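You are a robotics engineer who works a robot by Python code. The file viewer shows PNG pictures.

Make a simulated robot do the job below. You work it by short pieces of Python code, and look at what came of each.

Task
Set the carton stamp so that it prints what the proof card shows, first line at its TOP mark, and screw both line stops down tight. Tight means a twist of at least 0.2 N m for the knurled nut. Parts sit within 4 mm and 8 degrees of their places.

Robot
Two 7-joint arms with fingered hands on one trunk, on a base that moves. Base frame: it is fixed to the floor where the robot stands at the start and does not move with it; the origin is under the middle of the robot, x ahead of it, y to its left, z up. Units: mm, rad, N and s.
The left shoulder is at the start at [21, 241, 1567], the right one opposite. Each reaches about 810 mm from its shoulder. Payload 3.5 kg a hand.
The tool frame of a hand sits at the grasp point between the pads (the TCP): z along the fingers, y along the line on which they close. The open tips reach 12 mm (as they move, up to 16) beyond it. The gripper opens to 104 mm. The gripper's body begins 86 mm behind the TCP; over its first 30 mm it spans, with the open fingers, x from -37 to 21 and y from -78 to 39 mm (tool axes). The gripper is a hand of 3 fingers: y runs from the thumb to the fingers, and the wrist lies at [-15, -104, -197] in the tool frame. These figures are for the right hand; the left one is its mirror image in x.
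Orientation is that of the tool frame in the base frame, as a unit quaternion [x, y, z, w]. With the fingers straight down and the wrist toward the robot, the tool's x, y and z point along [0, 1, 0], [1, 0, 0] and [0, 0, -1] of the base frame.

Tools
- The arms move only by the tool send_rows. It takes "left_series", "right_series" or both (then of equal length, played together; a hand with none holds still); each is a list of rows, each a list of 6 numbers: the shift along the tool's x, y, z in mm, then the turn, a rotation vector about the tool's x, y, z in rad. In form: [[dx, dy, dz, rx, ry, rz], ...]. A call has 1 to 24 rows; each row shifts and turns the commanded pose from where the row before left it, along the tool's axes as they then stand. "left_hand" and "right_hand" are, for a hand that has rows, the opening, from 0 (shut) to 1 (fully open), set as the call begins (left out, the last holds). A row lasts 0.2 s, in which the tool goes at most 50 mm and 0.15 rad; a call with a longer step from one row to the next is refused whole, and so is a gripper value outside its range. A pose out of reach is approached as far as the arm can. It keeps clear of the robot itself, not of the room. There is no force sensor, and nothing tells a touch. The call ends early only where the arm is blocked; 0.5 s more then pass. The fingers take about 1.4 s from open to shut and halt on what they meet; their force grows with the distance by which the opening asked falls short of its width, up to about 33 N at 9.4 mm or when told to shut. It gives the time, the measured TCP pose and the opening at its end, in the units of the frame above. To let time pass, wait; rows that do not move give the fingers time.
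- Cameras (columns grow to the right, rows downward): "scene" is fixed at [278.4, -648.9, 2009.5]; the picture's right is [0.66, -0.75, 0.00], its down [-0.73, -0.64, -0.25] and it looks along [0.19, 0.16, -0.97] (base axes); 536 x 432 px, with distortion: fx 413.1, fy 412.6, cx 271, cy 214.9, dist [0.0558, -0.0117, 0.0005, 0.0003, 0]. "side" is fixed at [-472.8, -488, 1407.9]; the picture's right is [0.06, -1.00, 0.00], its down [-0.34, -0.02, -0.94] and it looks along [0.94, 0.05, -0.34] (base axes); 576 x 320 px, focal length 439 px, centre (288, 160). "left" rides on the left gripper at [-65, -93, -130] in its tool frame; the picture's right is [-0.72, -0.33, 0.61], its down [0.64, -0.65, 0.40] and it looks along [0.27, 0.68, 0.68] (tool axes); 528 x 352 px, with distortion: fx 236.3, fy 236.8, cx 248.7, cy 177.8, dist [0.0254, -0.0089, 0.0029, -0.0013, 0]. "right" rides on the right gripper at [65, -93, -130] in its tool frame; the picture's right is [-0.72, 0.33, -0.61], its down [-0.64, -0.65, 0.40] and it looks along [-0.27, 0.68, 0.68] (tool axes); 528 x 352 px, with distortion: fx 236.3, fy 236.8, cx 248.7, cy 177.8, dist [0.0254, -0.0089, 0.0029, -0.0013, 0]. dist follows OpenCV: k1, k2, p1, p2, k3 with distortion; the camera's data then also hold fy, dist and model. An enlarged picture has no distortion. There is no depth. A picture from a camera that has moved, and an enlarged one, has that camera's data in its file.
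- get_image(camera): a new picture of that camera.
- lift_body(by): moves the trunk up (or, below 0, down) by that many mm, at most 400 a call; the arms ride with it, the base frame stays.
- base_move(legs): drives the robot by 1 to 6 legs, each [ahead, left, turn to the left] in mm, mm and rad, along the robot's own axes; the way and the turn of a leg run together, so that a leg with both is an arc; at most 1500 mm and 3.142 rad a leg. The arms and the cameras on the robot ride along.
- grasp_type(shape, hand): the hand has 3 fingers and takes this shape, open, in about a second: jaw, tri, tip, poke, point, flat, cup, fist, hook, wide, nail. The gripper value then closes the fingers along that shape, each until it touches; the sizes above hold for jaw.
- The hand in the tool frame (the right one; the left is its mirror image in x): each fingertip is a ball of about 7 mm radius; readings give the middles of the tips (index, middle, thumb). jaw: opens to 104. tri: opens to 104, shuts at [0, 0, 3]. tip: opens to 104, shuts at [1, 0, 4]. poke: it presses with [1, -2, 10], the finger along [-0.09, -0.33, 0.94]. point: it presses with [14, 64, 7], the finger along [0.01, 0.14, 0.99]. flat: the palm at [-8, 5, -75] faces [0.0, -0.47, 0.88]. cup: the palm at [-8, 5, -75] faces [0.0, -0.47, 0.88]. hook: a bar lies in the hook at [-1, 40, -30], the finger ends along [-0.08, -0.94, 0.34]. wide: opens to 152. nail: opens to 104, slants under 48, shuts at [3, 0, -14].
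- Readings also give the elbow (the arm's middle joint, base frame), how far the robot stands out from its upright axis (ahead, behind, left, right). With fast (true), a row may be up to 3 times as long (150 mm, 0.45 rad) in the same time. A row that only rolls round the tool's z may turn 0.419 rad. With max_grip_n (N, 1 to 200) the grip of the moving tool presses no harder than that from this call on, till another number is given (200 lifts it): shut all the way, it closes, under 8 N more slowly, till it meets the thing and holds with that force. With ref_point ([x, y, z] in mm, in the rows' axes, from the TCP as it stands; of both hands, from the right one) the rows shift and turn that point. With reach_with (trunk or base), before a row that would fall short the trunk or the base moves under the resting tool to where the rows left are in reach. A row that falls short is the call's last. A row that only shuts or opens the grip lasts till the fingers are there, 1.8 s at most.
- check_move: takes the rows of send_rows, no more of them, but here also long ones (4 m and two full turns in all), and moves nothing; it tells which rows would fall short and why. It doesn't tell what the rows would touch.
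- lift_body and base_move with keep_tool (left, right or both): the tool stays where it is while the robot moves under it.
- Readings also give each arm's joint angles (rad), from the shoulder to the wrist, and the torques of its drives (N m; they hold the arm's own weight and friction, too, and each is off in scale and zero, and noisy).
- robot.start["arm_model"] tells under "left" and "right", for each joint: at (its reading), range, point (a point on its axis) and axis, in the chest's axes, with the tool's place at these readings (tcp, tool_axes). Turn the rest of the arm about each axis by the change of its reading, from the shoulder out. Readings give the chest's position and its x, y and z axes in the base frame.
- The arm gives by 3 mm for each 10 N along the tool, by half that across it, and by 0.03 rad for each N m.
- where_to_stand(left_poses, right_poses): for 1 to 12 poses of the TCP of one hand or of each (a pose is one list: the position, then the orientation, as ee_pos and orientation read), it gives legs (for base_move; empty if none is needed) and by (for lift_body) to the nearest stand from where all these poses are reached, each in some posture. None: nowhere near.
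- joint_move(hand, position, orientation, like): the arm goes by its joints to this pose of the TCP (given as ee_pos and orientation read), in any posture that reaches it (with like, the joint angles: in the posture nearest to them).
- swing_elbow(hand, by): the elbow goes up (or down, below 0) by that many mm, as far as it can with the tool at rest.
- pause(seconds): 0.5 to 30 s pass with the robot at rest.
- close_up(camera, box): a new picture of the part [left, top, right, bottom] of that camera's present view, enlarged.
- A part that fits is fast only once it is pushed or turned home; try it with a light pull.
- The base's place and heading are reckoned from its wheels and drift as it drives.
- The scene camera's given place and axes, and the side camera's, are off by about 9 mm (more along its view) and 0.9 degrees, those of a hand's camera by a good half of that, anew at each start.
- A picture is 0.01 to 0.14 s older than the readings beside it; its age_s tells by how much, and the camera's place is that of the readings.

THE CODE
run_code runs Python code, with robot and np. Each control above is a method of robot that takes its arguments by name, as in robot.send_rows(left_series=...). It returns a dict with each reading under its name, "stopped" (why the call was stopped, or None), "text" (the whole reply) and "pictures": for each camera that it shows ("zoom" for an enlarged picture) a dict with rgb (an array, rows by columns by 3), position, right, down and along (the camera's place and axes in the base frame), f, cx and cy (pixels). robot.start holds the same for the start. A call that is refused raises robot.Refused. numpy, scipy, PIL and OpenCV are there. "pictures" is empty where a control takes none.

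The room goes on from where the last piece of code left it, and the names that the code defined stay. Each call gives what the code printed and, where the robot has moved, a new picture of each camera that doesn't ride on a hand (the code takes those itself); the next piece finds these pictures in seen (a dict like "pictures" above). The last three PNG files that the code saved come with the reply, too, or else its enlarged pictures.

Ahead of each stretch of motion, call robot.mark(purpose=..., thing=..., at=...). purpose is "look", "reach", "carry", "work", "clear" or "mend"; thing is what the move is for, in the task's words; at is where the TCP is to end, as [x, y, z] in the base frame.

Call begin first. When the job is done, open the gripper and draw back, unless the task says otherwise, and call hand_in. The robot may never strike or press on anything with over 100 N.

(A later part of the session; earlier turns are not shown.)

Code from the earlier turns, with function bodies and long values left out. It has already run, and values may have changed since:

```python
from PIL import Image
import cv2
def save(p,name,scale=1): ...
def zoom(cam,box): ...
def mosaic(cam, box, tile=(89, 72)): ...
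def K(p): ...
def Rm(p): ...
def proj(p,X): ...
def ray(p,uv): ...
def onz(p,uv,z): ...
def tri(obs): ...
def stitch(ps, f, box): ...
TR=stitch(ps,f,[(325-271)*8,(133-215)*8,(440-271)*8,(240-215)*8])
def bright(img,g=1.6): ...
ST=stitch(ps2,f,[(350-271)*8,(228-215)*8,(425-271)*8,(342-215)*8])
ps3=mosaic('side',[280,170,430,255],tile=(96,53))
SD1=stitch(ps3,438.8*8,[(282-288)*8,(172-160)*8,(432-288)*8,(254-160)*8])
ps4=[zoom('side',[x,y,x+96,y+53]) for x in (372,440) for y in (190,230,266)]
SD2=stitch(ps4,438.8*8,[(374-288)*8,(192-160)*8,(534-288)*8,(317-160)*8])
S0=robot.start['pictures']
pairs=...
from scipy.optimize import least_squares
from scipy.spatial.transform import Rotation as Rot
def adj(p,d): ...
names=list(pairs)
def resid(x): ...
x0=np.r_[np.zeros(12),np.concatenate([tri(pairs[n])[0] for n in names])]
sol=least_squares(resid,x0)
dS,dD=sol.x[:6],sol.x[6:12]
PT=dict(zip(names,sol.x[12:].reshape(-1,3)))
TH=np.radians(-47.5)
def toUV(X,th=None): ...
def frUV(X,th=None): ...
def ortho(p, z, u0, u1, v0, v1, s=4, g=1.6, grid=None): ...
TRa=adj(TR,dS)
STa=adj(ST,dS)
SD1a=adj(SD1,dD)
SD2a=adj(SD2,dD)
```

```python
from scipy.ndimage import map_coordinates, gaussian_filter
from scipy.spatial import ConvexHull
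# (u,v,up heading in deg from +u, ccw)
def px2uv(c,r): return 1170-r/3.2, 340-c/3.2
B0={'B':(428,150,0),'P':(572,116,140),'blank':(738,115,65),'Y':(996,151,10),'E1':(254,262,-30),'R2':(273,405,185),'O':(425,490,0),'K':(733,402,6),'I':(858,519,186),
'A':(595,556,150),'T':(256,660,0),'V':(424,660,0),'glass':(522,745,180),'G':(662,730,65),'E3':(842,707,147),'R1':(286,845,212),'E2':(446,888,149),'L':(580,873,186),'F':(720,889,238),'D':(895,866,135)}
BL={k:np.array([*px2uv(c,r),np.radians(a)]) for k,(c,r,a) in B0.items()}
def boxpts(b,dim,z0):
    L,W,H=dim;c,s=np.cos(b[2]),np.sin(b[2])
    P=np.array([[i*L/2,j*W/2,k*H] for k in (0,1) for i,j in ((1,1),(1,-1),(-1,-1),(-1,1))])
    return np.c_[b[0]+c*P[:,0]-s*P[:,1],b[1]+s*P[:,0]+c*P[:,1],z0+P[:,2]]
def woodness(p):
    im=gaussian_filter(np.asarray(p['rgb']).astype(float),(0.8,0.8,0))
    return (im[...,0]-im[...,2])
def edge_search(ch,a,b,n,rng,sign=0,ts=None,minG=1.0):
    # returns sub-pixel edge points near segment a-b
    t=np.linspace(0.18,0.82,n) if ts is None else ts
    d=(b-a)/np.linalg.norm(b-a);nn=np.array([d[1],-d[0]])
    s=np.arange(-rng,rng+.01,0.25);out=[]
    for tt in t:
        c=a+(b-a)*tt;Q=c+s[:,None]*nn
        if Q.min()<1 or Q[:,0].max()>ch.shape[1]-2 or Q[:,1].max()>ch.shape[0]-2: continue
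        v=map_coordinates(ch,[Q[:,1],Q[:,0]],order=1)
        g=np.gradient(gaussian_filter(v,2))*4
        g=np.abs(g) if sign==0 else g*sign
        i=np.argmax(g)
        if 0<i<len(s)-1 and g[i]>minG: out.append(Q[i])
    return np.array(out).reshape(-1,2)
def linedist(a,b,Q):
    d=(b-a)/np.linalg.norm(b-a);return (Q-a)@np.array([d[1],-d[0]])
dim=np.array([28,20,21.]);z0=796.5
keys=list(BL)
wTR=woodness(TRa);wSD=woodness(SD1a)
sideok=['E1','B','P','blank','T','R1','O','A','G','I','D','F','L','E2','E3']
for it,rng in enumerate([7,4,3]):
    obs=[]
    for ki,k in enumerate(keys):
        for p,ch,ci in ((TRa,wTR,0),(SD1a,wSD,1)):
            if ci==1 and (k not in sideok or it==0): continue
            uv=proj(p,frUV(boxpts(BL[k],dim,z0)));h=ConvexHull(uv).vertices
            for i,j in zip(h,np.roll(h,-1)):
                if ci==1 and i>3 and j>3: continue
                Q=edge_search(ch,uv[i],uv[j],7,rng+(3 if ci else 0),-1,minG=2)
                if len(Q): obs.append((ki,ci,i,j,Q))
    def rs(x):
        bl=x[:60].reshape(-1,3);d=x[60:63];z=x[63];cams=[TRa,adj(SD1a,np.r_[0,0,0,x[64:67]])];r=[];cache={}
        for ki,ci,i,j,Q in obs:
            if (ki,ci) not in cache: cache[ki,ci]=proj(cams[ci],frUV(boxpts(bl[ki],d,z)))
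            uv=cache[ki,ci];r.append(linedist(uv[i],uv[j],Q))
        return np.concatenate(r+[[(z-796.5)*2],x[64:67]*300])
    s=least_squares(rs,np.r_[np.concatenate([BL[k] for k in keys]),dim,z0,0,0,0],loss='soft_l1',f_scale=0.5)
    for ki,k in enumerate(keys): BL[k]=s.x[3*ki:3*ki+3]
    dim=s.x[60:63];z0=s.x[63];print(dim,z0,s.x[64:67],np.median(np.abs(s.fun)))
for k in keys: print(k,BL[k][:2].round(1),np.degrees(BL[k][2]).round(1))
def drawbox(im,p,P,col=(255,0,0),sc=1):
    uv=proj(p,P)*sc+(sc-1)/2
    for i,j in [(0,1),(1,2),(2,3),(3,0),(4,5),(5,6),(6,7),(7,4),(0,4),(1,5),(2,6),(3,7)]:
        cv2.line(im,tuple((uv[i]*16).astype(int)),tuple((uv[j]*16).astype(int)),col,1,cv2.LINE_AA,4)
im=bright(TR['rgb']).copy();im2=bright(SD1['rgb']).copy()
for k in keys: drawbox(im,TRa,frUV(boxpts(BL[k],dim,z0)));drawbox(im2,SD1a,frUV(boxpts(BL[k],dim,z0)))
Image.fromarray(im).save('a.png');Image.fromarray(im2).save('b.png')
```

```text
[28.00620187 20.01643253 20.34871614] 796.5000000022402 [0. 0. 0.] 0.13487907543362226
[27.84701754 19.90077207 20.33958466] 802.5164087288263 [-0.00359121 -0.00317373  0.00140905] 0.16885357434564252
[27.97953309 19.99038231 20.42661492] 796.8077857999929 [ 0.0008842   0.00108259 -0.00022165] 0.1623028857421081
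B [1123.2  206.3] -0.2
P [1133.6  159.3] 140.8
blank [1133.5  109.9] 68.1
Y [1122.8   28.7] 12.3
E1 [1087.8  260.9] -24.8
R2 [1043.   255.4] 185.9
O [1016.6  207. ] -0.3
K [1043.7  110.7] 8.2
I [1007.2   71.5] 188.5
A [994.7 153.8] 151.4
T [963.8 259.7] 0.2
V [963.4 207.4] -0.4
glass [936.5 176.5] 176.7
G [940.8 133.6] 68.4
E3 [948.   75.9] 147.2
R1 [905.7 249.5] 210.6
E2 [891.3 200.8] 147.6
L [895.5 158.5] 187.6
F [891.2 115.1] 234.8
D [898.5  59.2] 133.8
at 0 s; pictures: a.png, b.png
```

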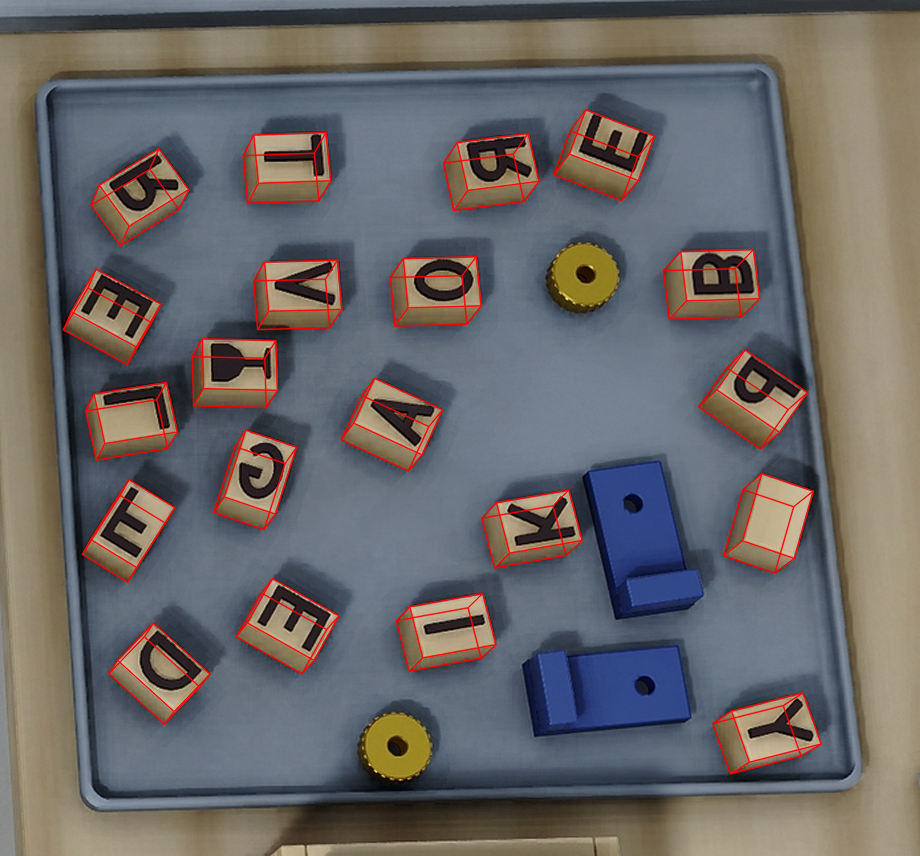

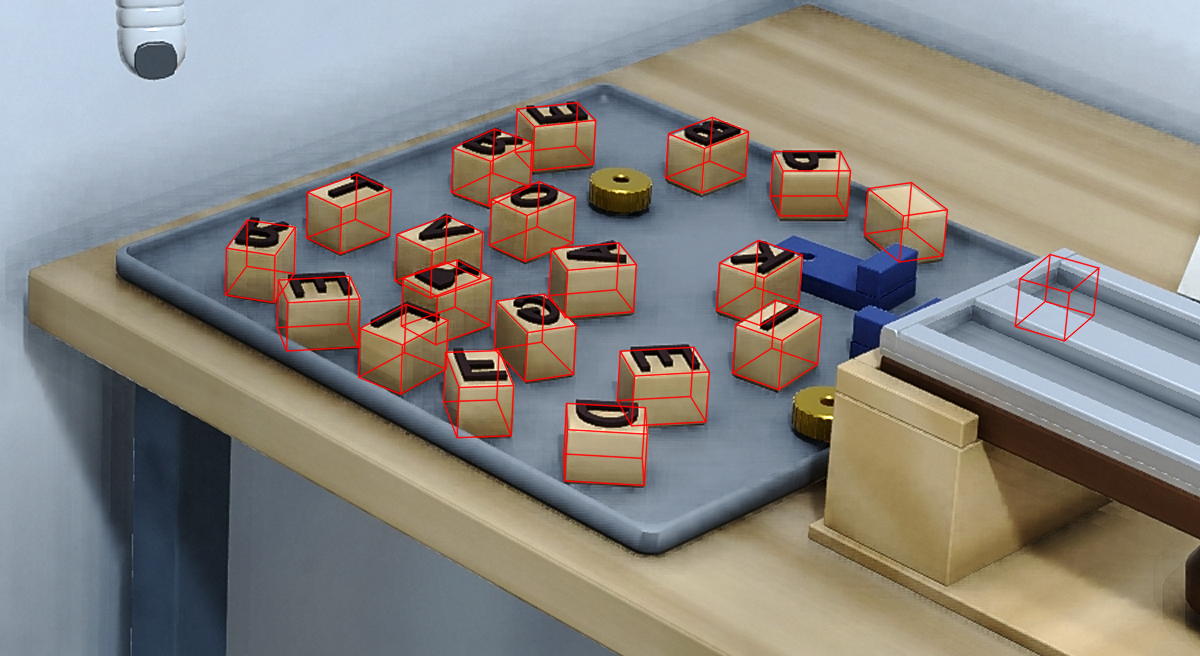

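```python
def crop(p,box,sc,g=1.6,gam=1.0,grid=None,name=None):
    l,t,r,b=box
    im=np.asarray(p['rgb'])[t:b,l:r].astype(np.uint8)
    im=cv2.resize(im,None,fx=sc,fy=sc,interpolation=cv2.INTER_CUBIC)
    im=np.clip(255*((im*g/255.)**gam),0,255).astype(np.uint8)
    q={k:p[k] for k in ['position','right','down','along']}
    q.update(f=p['f']*sc,cx=(p['cx']-l+.5)*sc-.5,cy=(p['cy']-t+.5)*sc-.5,rgb=im)
    if 'dist' in p: q['dist']=p['dist'];q['fy']=p['fy']*sc
    if name: Image.fromarray(im).save(name)
    return q
C1=crop(TRa,[500,440,730,760],3,2.2,0.8,name='a.png')
C2=crop(SD1a,[760,220,960,370],5,2.2,0.8,name='b.png')
C3=crop(SD2a,[730,280,990,510],4,1.5,1.2,name='c.png')
```

```text
at 0 s; pictures: a.png, b.png, c.png
```

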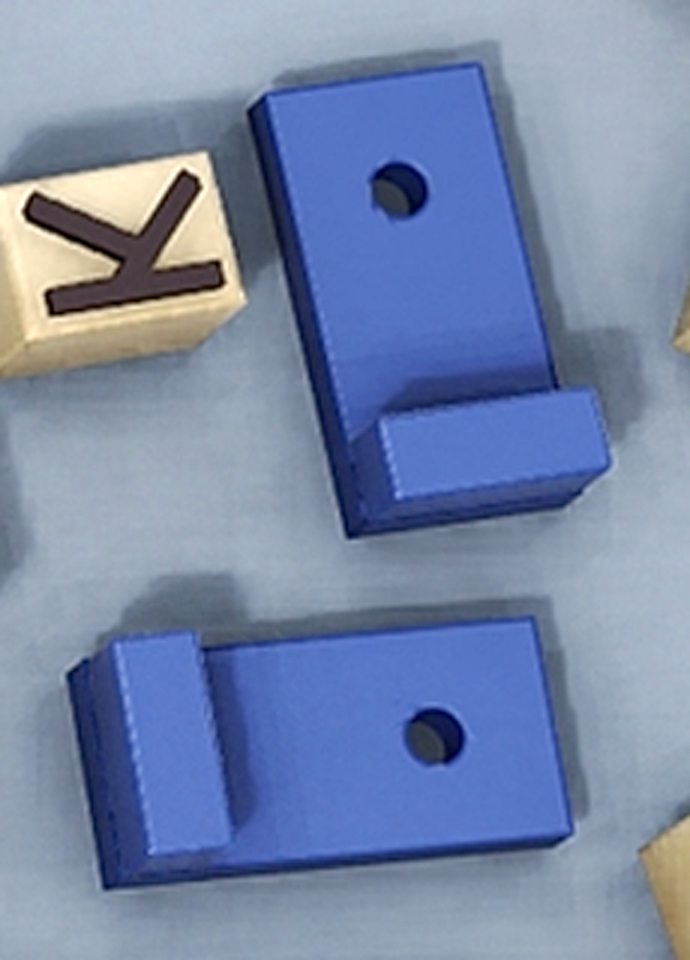

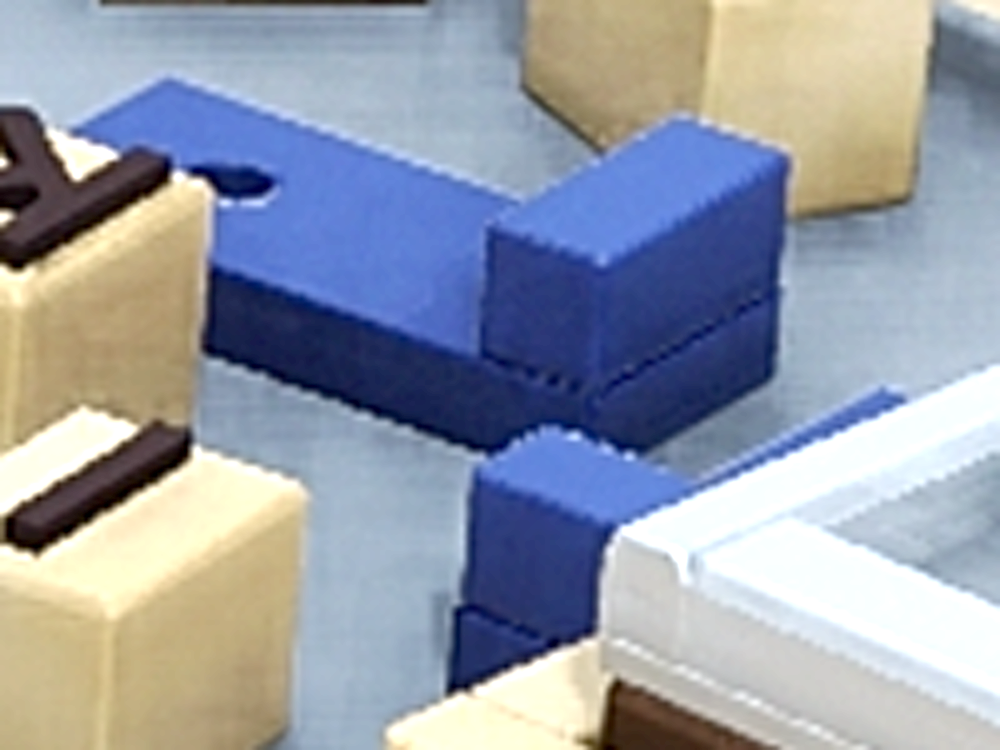

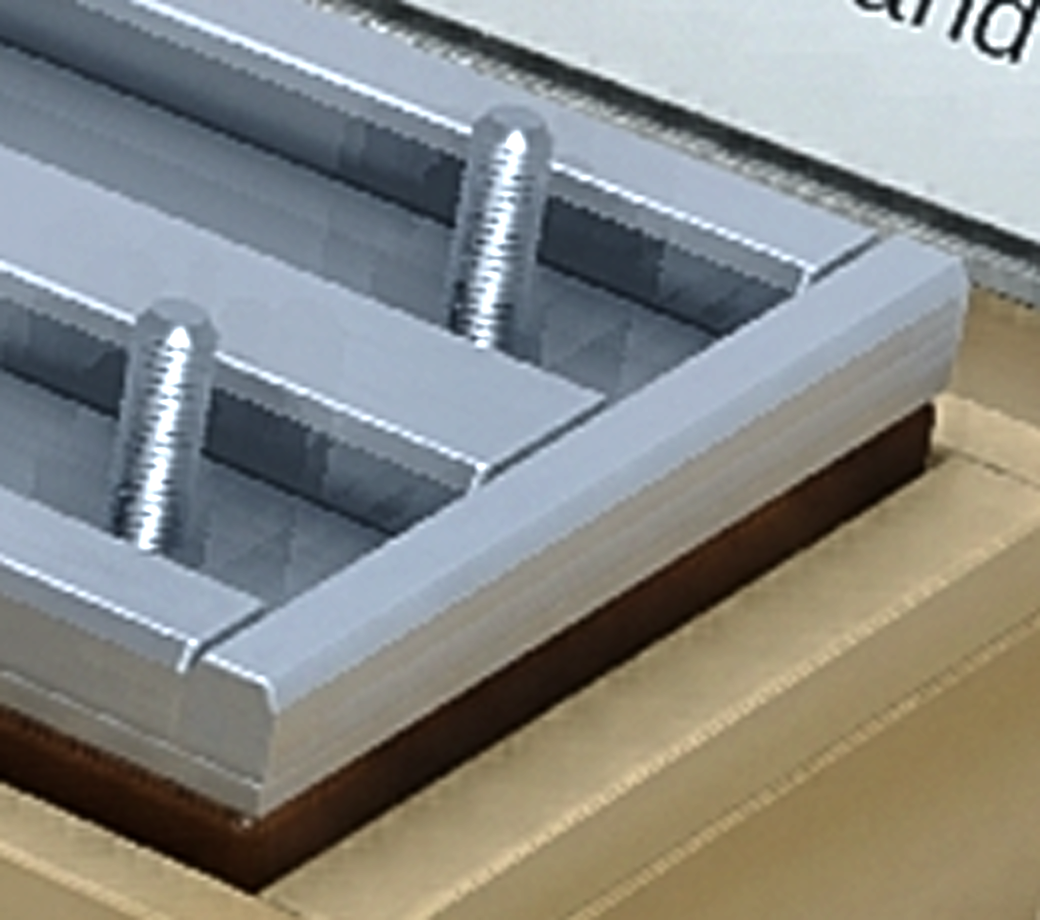

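```python
def T2(a,ua,b,ub,n=''):
    X,r=tri([(a,ua),(b,ub)]);print(n,toUV(X).round(1),np.round(r,2));return toUV(X)
T2(C1,(482,63),C2,(168,77),'A holeend far top')
T2(C1,(399,189),C2,(228,182),'A hole')
T2(C1,(595,388),C2,(685,116),'A up far inner')
T2(C1,(611,466),C2,(791,158),'A up far outer')
T2(C1,(393,500),C2,(600,262),'A up near outer')
T2(C1,(379,416),C2,(488,226),'A up near inner')
T2(C1,(567,506),C2,(772,375),'A bottom far outer')
T2(C1,(535,616),C2,(887,388),'B holeend left top')
T2(C1,(113,635),C2,(473,470),'B up left outer')
T2(C1,(196,631),C2,(550,424),'B up left inner')
for n,uv,z in [('A h far',(482,63),805),('A h near',(268,96),805),('A hole',(399,189),805),('A hole l',(370,189),805),('A hole r',(428,189),805),('A bot near outer',(347,539),796.8),('A bot far outer',(567,506),796.8),('A bot near h',(248,110),796.8),
  ('B h left',(535,616),805),('B h right',(574,833),805),('B hole',(435,736),805),('B bot l',(67,672),796.8),('B bot r',(104,889),796.8),('B bot r h',(553,849),796.8)]:
    print(n,toUV(onz(C1,uv,z)[0]).round(1))
# stud & rails
for n,uv in dict(stud1tip=(176,305),stud2tip=(512,112)).items():
    d=ray(C3,uv)[0];P=PT['stud1'] if '1' in n else PT['stud2']
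    t=np.dot(P[:2]-C3['position'][:2],d[:2])/np.dot(d[:2],d[:2]);print(n,toUV(C3['position']+t*d).round(1))
print('mm per px',np.linalg.norm(PT['stud1']-C3['position'])/C3['f'])
C4=crop(STa,[160,670,500,830],3,1.3,1.5,name='a.png')
C5=crop(STa,[100,80,440,200],3,1.3,1.5,name='b.png')
C6=crop(SD2a,[130,70,400,240],4,1.5,1.2,name='c.png')
```

```text
A holeend far top [1097.6  137.6  801.7] [0.06 0.06]
A hole [1085.   121.2  802. ] [0.03 0.03]
A up far inner [1102.7   90.9  813.6] [0.2 0.2]
A up far outer [1103.5   81.   813.3] [0.06 0.06]
A up near outer [1075.5   77.5  814. ] [0.11 0.11]
A up near inner [1075.4   88.4  813.1] [0.06 0.06]
A bottom far outer [1104.3   81.2  794. ] [0.2 0.2]
B holeend left top [1096.    64.8  801.6] [0.14 0.14]
B up left outer [1039.    61.1  813.7] [0.23 0.23]
B up left inner [1049.    61.4  814.4] [0.09 0.09]
A h far [1096.4  136.6  805. ]
A h near [1068.8  133.1  805. ]
A hole [1084.   120.3  805. ]
A hole l [1080.3  120.4  805. ]
A hole r [1087.7  120.1  805. ]
A bot near outer [1075.1   76.9  796.8]
A bot far outer [1103.4   80.3  796.8]
A bot near h [1068.7  133.8  796.8]
B h left [1094.7   64.1  805. ]
B h right [1096.3   36.1  805. ]
B hole [1080.5   49.1  805. ]
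B bot l [1037.9   60.8  796.8]
B bot r [1039.6   32.8  796.8]
B bot r h [1096.4   36.   796.8]
stud1tip [ 960.4 -239.8  886.5]
stud2tip [1008.2 -240.3  886.2]
mm per px 0.08171907618823154
at 0 s; pictures: a.png, b.png, c.png
```

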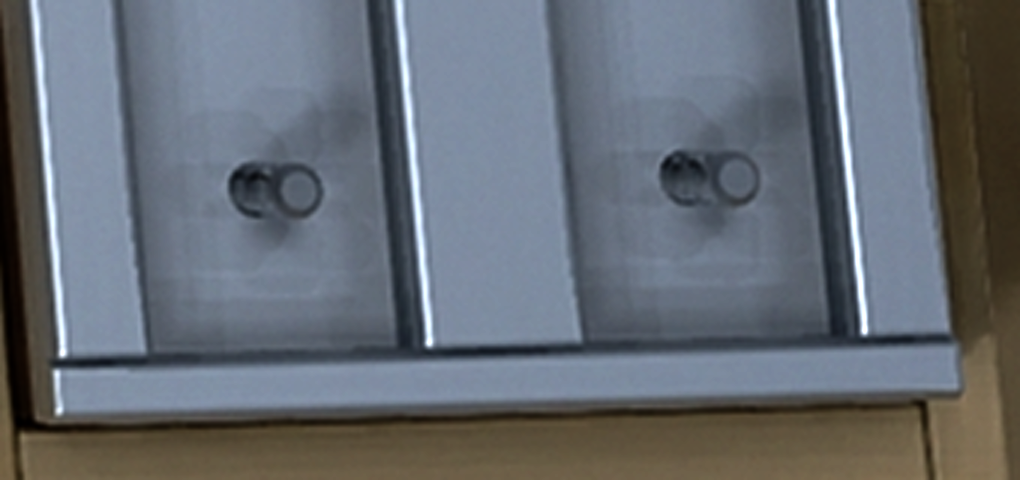

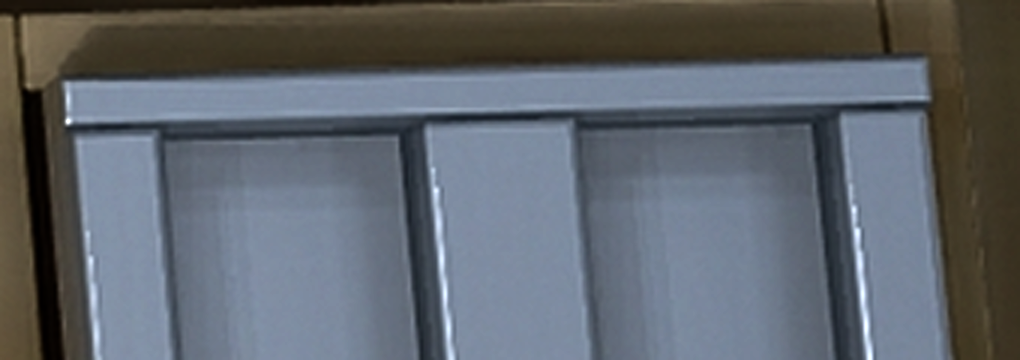

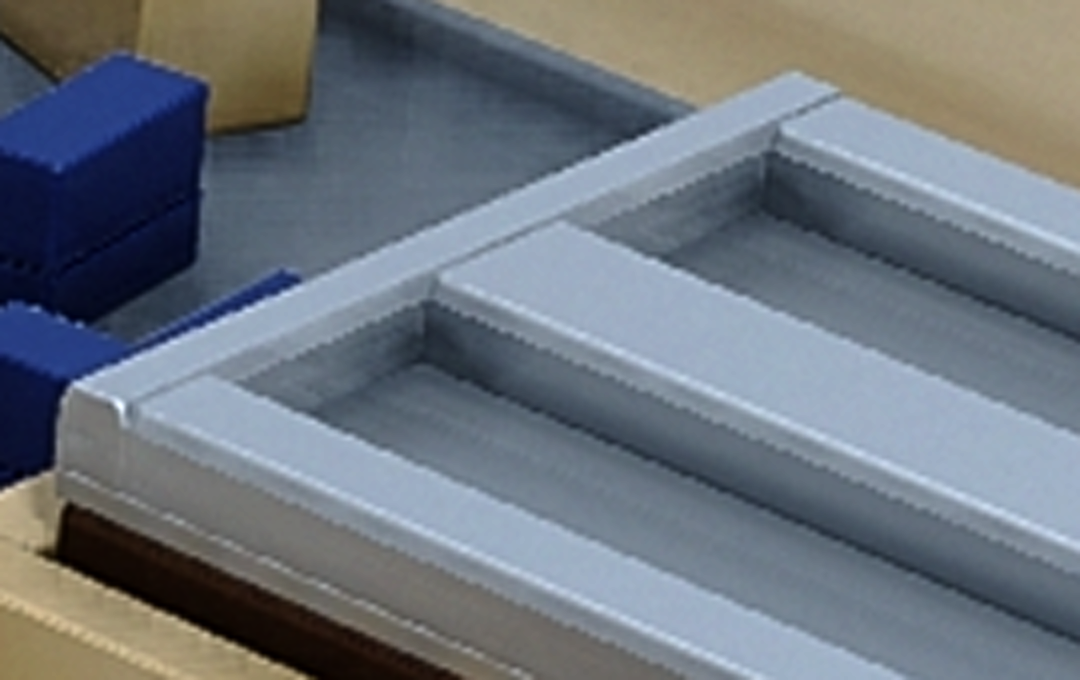

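```python
for n,uv,z in [('L floor mid/near rail corner',(402,137),866.3),('L floor far corner',(813,124),866.3)]:
    print(n,toUV(onz(C5,uv,z)[0]).round(1))
T2(C5,(402,137),C6,(424,361),'floor corner near ch')
T2(C5,(813,124),C6,(764,208),'floor corner far ch')
T2(C5,(425,123),C6,(438,276),'mid rail top near')
T2(C5,(572,119),C6,(565,222),'mid rail top far')
T2(C5,(838,113),C6,(779,124),'far rail top near')
T2(C5,(158,131),C6,(212,374),'near rail top far')
T2(C4,(427,346),C3,(480,466),'R mid rail top near')
T2(C4,(581,342),C3,(604,397),'R mid rail top far')
T2(C4,(862,335),C3,(806,270),'R far rail top near')
T2(C4,(147,353),C3,(264,606),'R near rail top far')
SC=adj(S0['scene'],dS);SI=adj(S0['side'],dD)
for n,uv in dict(skirt=(280,204),door=(200,203),leg=(315,211),leg2=(323,332),cab=(322,353)).items(): print(n,toUV(onz(SC,uv,0)[0]).round(0))
T2(SC,(142,119),SI,(128,182),'handle tip');T2(SC,(186,118),SI,(171,171),'handle bend')
T2(SC,(507,215),SI,(452,153),'card TL');T2(SC,(532,336),SI,(553,180),'card TR');T2(SC,(460,335),SI,(529,246),'card BR')
T2(SC,(322,137),SI,(286,206),'table FL');T2(SC,(334,349),SI,(467,306),'table FR');T2(SC,(477,132),SI,(382,172),'table BL')
a=zoom('side',[250,90,370,195]);save(a,'a.png',2)
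a=zoom('scene',[10,85,100,165]);Image.fromarray(bright(a['rgb'],2)).resize((1072,864),Image.LANCZOS).save('b.png')
a=zoom('scene',[170,210,260,290]);Image.fromarray(bright(a['rgb'],2)).resize((1072,864),Image.LANCZOS).save('c.png')
```

```text
L floor mid/near rail corner [977.3 -34.5 866.3]
L floor far corner [1025.4  -34.6  866.3]
floor corner near ch [977.  -34.6 867.3] [0.02 0.02]
floor corner far ch [1025.1  -34.8  867.2] [0.07 0.07]
mid rail top near [977.8 -34.5 875.2] [0.12 0.12]
mid rail top far [994.9 -34.8 875.1] [0.3 0.3]
far rail top near [1025.6  -35.   875.3] [0.12 0.12]
near rail top far [946.7 -34.5 875.6] [0.15 0.15]
R mid rail top near [ 975.8 -257.2  875. ] [0.19 0.19]
R mid rail top far [ 993.  -257.5  874.7] [0.02 0.02]
R far rail top near [1024.  -257.5  874.5] [0.35 0.35]
R near rail top far [ 945.  -257.1  874.7] [0.01 0.01]
skirt [733. 332.   0.]
door [331. 350.  -0.]
leg [907. 289.  -0.]
leg2 [ 909. -294.    0.]
cab [ 898. -385.    0.]
handle tip [ 348.8  289.  1018.4] [0.7 0.7]
handle bend [ 460.   291.4 1017.1] [3.28 3.28]
card TL [1282.    15.3  960.5] [1.24 1.24]
card TR [1286.8 -282.7  960.5] [0.92 0.92]
card BR [1192.4 -287.3  795.1] [1.84 1.84]
table FL [849.6 326.6 790.8] [1.19 1.19]
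table FR [ 840.2 -313.7  791.2] [0.5 0.5]
table BL [1336.3  327.7  788.4] [1.54 1.54]
at 0 s; pictures: a.png, b.png, c.png
```

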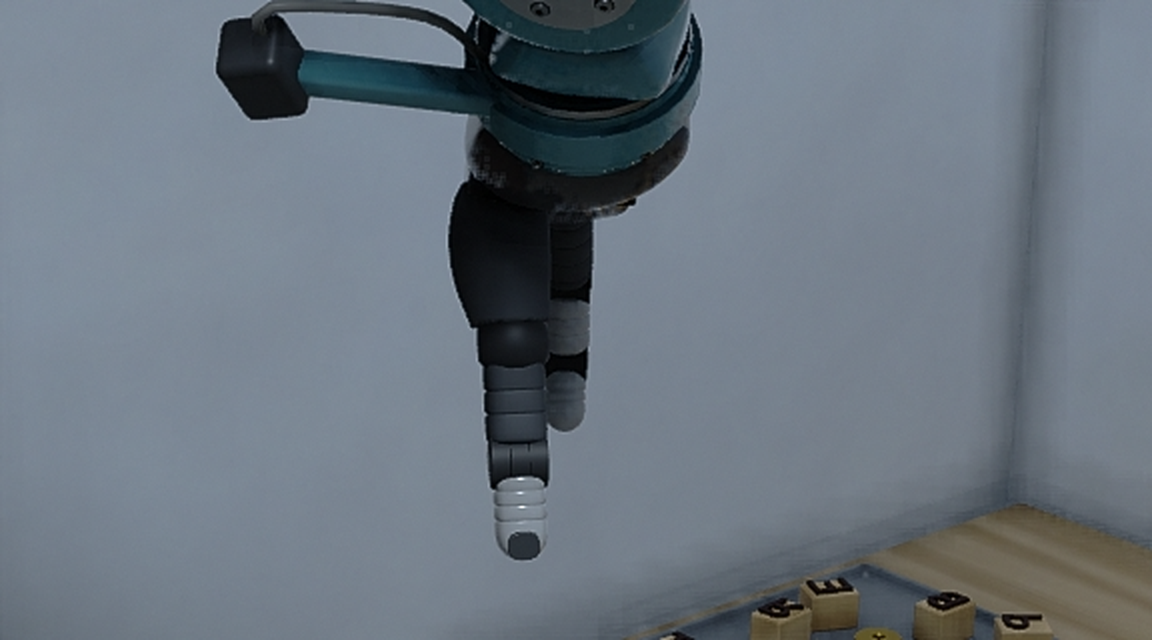

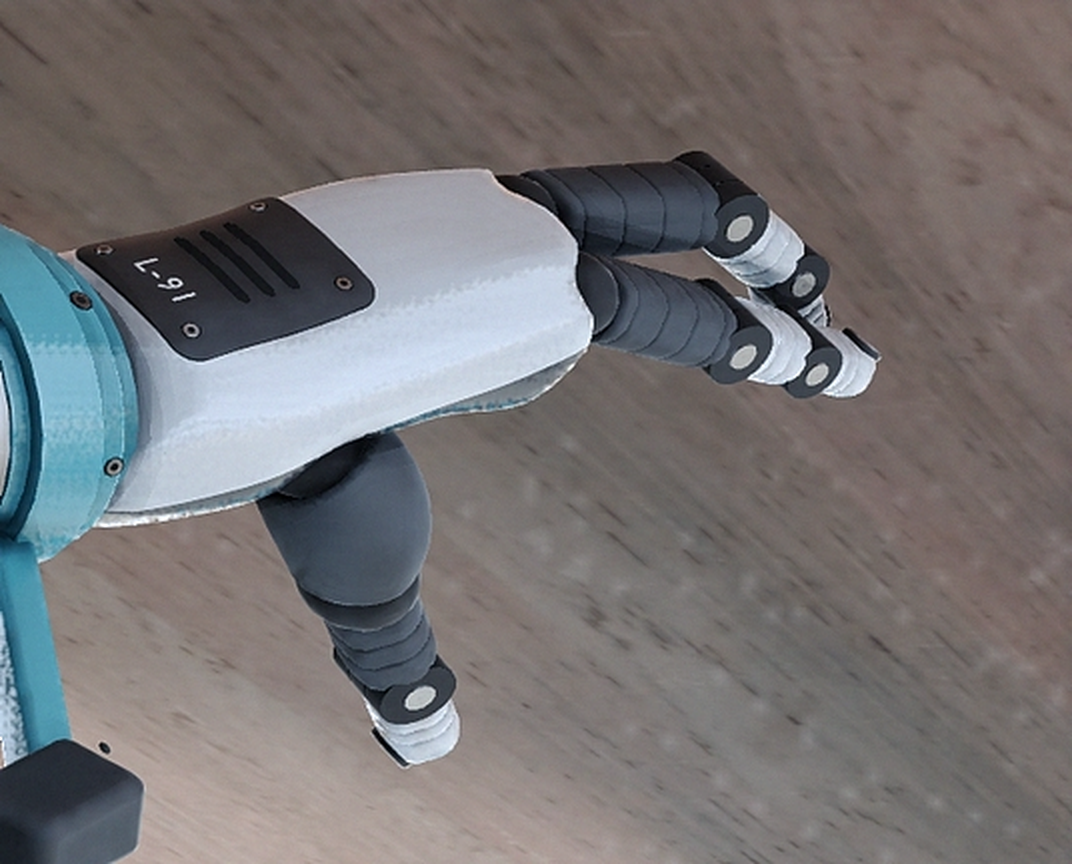

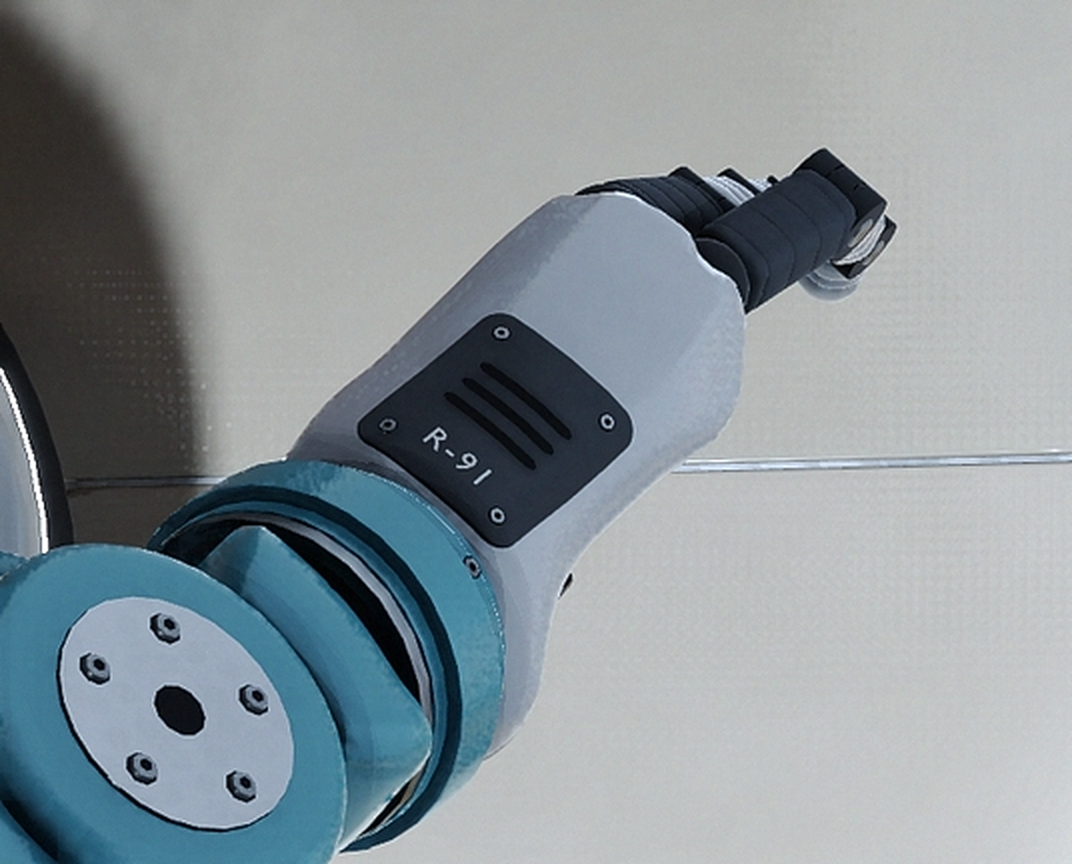

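```python
AM=robot.start['arm_model']
def rotm(a,t):
    a=np.array(a)/np.linalg.norm(a);Kx=np.array([[0,-a[2],a[1]],[a[2],0,-a[0]],[-a[1],a[0],0]])
    return np.eye(3)+np.sin(t)*Kx+(1-np.cos(t))*Kx@Kx
class Arm:
    def __init__(s,side):
        m=AM[side];s.q0=np.array(m['at']);s.P=np.array(m['point']);s.A=np.array(m['axis']);s.A/=np.linalg.norm(s.A,axis=1)[:,None]
        s.lim=np.array(m['range']);s.t=np.array(m['tcp']);s.R=np.array(m['tool_axes']).T
        u,_,vt=np.linalg.svd(s.R);s.R=u@vt
    def fk(s,q):
        R=np.eye(3);t=np.zeros(3);P=[];A=[]
        for i in range(7):
            P.append(R@s.P[i]+t);A.append(R@s.A[i])
            Ri=rotm(s.A[i],q[i]-s.q0[i]);t=t+R@(s.P[i]-Ri@s.P[i]);R=R@Ri
        return R@s.t+t,R@s.R,np.array(P),np.array(A)
    def ik(s,p,Rt,q,iters=60,null=0.05):
        q=np.array(q,float);mid=s.lim.mean(1);hw=(s.lim[:,1]-s.lim[:,0])/2
        for k in range(iters):
            t,R,P,A=s.fk(q)
            e=np.r_[(p-t)/300,Rot.from_matrix(Rt@R.T).as_rotvec()]
            J=np.r_[np.cross(A,t-P).T/300,A.T]
            Jp=J.T@np.linalg.inv(J@J.T+1e-4*np.eye(6))
            x=(q-mid)/hw
            g=-(x**5)/hw*null*6 if k<iters-6 else 0*q
            dq=Jp@e+(np.eye(7)-Jp@J)@g
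            dq*=min(1,0.3/max(1e-9,np.abs(dq).max()))
            q=np.clip(q+dq,s.lim[:,0],s.lim[:,1])
        t,R,P,A=s.fk(q)
        return q,np.linalg.norm(p-t)+300*np.linalg.norm(Rot.from_matrix(Rt@R.T).as_rotvec()),P
RA=Arm('right');LA=Arm('left')
t,R,P,A=RA.fk(np.zeros(7));print(t.round(1),R.round(2),P.round(1),A.round(2),sep='\n')
def Rdown(yaw):  # tool y at heading yaw, z down
    c,s=np.cos(yaw),np.sin(yaw)
    return np.array([[-s,c,0],[c,s,0],[0,0,-1.]])
print(Rdown(0))
r=robot.check_move(right_series=[[0,0,0,0,0,-0.4]]*12);print(r['text'])
r=robot.check_move(right_series=[[0,0,0,0,0,0.4]]*12);print(r['text'])
```

```text
[ -15.2 -225.3 -800.3]
[[-0.   0.8 -0.6]
 [ 1.   0.   0. ]
 [ 0.  -0.6 -0.8]]
[[  20.  -173.5    0. ]
 [  20.  -240.5    0. ]
 [  20.  -240.5  -90.5]
 [  48.8 -240.5 -301.6]
 [  20.1 -240.5 -390.7]
 [  20.1 -240.4 -579.9]
 [  20.  -240.4 -635. ]]
[[ 0. -1.  0.]
 [-1.  0.  0.]
 [ 0.  0. -1.]
 [ 0. -1. -0.]
 [-0. -0. -1.]
 [ 0. -1. -0.]
 [-0.  0. -1.]]
[[-0.  1.  0.]
 [ 1.  0.  0.]
 [ 0.  0. -1.]]
every row is in reach
right fingertips at the last pose, as now bent (base frame): [[325.0, -529.0, 1118.0], [309.0, -532.0, 1117.0], [309.0, -413.0, 1119.0]]
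right hand would fall short: row 12 (row 12: joint 7 at its end (1 is at the shoulder); short by 2.0 mm and 0.401 rad; another posture of the arm reaches the last pose; with reach_with the robot looks for a place from which the rows are in reach)
right fingertips at the last pose, as now bent (base frame): [[313.0, -414.0, 1118.0], [330.0, -414.0, 1117.0], [309.0, -531.0, 1119.0]]
at 0 s; pictures: scene, side
```

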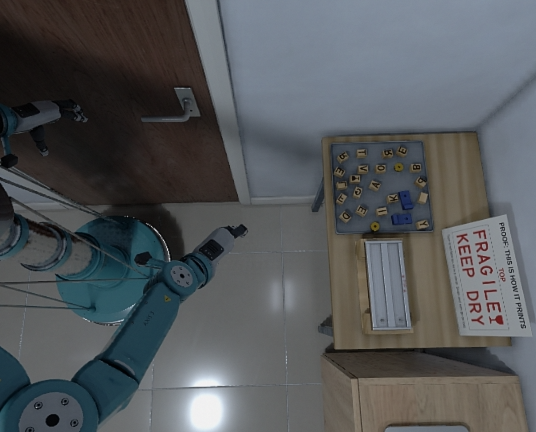

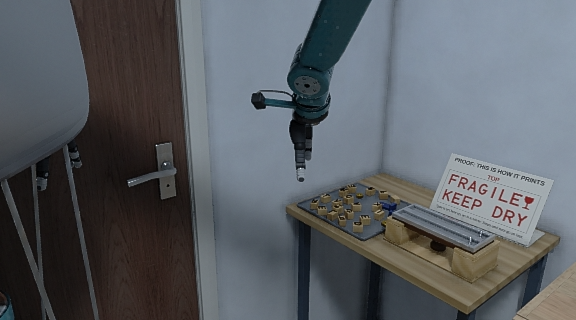

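```python
STOP={'A':np.array([1084.0,120.3,np.radians(-83.0)]),'B':np.array([1080.5,49.1,np.radians(183.3)])} # hole, heading hole->upstand
NUT={'n1':np.array([1075.1,211.7]),'n2':np.array([985.0,28.5])}
def boxdist(p,b,L,W,z1):
    c,s=np.cos(b[2]),np.sin(b[2]);d=p[:2]-b[:2]
    q=np.array([abs(c*d[0]+s*d[1])-L/2,abs(-s*d[0]+c*d[1])-W/2,p[2]-z1])
    return np.linalg.norm(np.maximum(q,0))+min(q.max(),0)
def room(k,yaw,present,op=4,h=14.5):
    b=BL[k];y=np.array([np.cos(yaw),np.sin(yaw)]);x=np.array([-y[1],y[0]])
    out=[]
    for nm,dx,dy in (('idx',8.5,21+op),('mid',-8.5,21+op),('th',2,-21-op)):
        p=np.r_[b[:2]+dx*x+dy*y,h];best=(99,'')
        for j in present:
            if j!=k: best=min(best,(boxdist(p,BL[j],28,20,20)-7,j))
        for j,s_ in STOP.items():
            e=np.array([np.cos(s_[2]),np.sin(s_[2])])
            best=min(best,(boxdist(p,np.r_[s_[:2]+13.5*e,s_[2]],57,28,8)-7,'stop'+j),(boxdist(p,np.r_[s_[:2]+37*e,s_[2]],10,28,20)-7,'up'+j))
        for j,n in NUT.items():
            best=min(best,(np.hypot(max(np.linalg.norm(p[:2]-n)-13,0),h-10)-7,j))
        out.append((round(best[0],1),best[1],nm))
    return min(out)
pres=list(BL)
for k in ['glass','E2','L','I','G','A','R1','F','Y','R2','D','blank','P','E1','E3','K']:
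    th=BL[k][2]
    print(k,round(np.degrees(th)),'place0:',room(k,th,pres),' place180:',room(k,th+np.pi,pres));pres.remove(k)
def pose(u,v,z,yaw): return list(frUV([u,v,z]))+list(Rot.from_matrix(Rdown(np.radians(yaw)+TH)).as_quat())
PS=[pose(1009,-45,890,180),pose(1009,-185,890,180),pose(961,-45,890,180),pose(961,-185,890,0),pose(1088,261,818,155),pose(1133,159,818,-39),pose(898,59,818,-46),pose(891,115,818,55),pose(1008,-240,890,90)]
r=robot.where_to_stand(right_poses=PS);print(r['text'])
```

```text
glass 177 place0: (np.float64(-4.1), 'L', 'idx')  place180: (np.float64(3.3), 'L', 'th')
E2 148 place0: (np.float64(8.8), 'L', 'th')  place180: (np.float64(3.0), 'L', 'mid')
L 188 place0: (np.float64(11.7), 'G', 'th')  place180: (np.float64(8.3), 'G', 'mid')
I 188 place0: (np.float64(6.7), 'upB', 'th')  place180: (np.float64(0.6), 'upB', 'mid')
G 68 place0: (np.float64(12.8), 'A', 'mid')  place180: (np.float64(8.5), 'E3', 'idx')
A 151 place0: (np.float64(17.0), 'V', 'mid')  place180: (np.float64(15.3), 'K', 'mid')
R1 211 place0: (np.float64(14.6), 'T', 'th')  place180: (np.float64(11.3), 'T', 'mid')
F 235 place0: (np.float64(11.2), 'D', 'idx')  place180: (np.float64(21.5), 'D', 'th')
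Y 12 place0: (np.float64(5.6), 'stopB', 'th')  place180: (np.float64(0.8), 'stopB', 'mid')
R2 186 place0: (np.float64(-3.7), 'E1', 'th')  place180: (np.float64(0.2), 'E1', 'idx')
D 134 place0: (np.float64(31.7), 'E3', 'th')  place180: (np.float64(21.5), 'E3', 'idx')
blank 68 place0: (np.float64(0.1), 'P', 'idx')  place180: (np.float64(5.2), 'P', 'th')
P 141 place0: (np.float64(7.7), 'B', 'mid')  place180: (np.float64(12.7), 'B', 'th')
E1 -25 place0: (np.float64(19.4), 'B', 'mid')  place180: (np.float64(25.2), 'B', 'th')
E3 147 place0: (np.float64(16.9), 'n2', 'th')  place180: (np.float64(14.2), 'n2', 'mid')
K 8 place0: (np.float64(-0.2), 'stopA', 'mid')  place180: (np.float64(-0.1), 'stopA', 'th')
legs: [[450.0, -450.0, 0.0], [0.0, 0.0, 0.262]]
by: -300.0
at 0 s; pictures: scene, side
```

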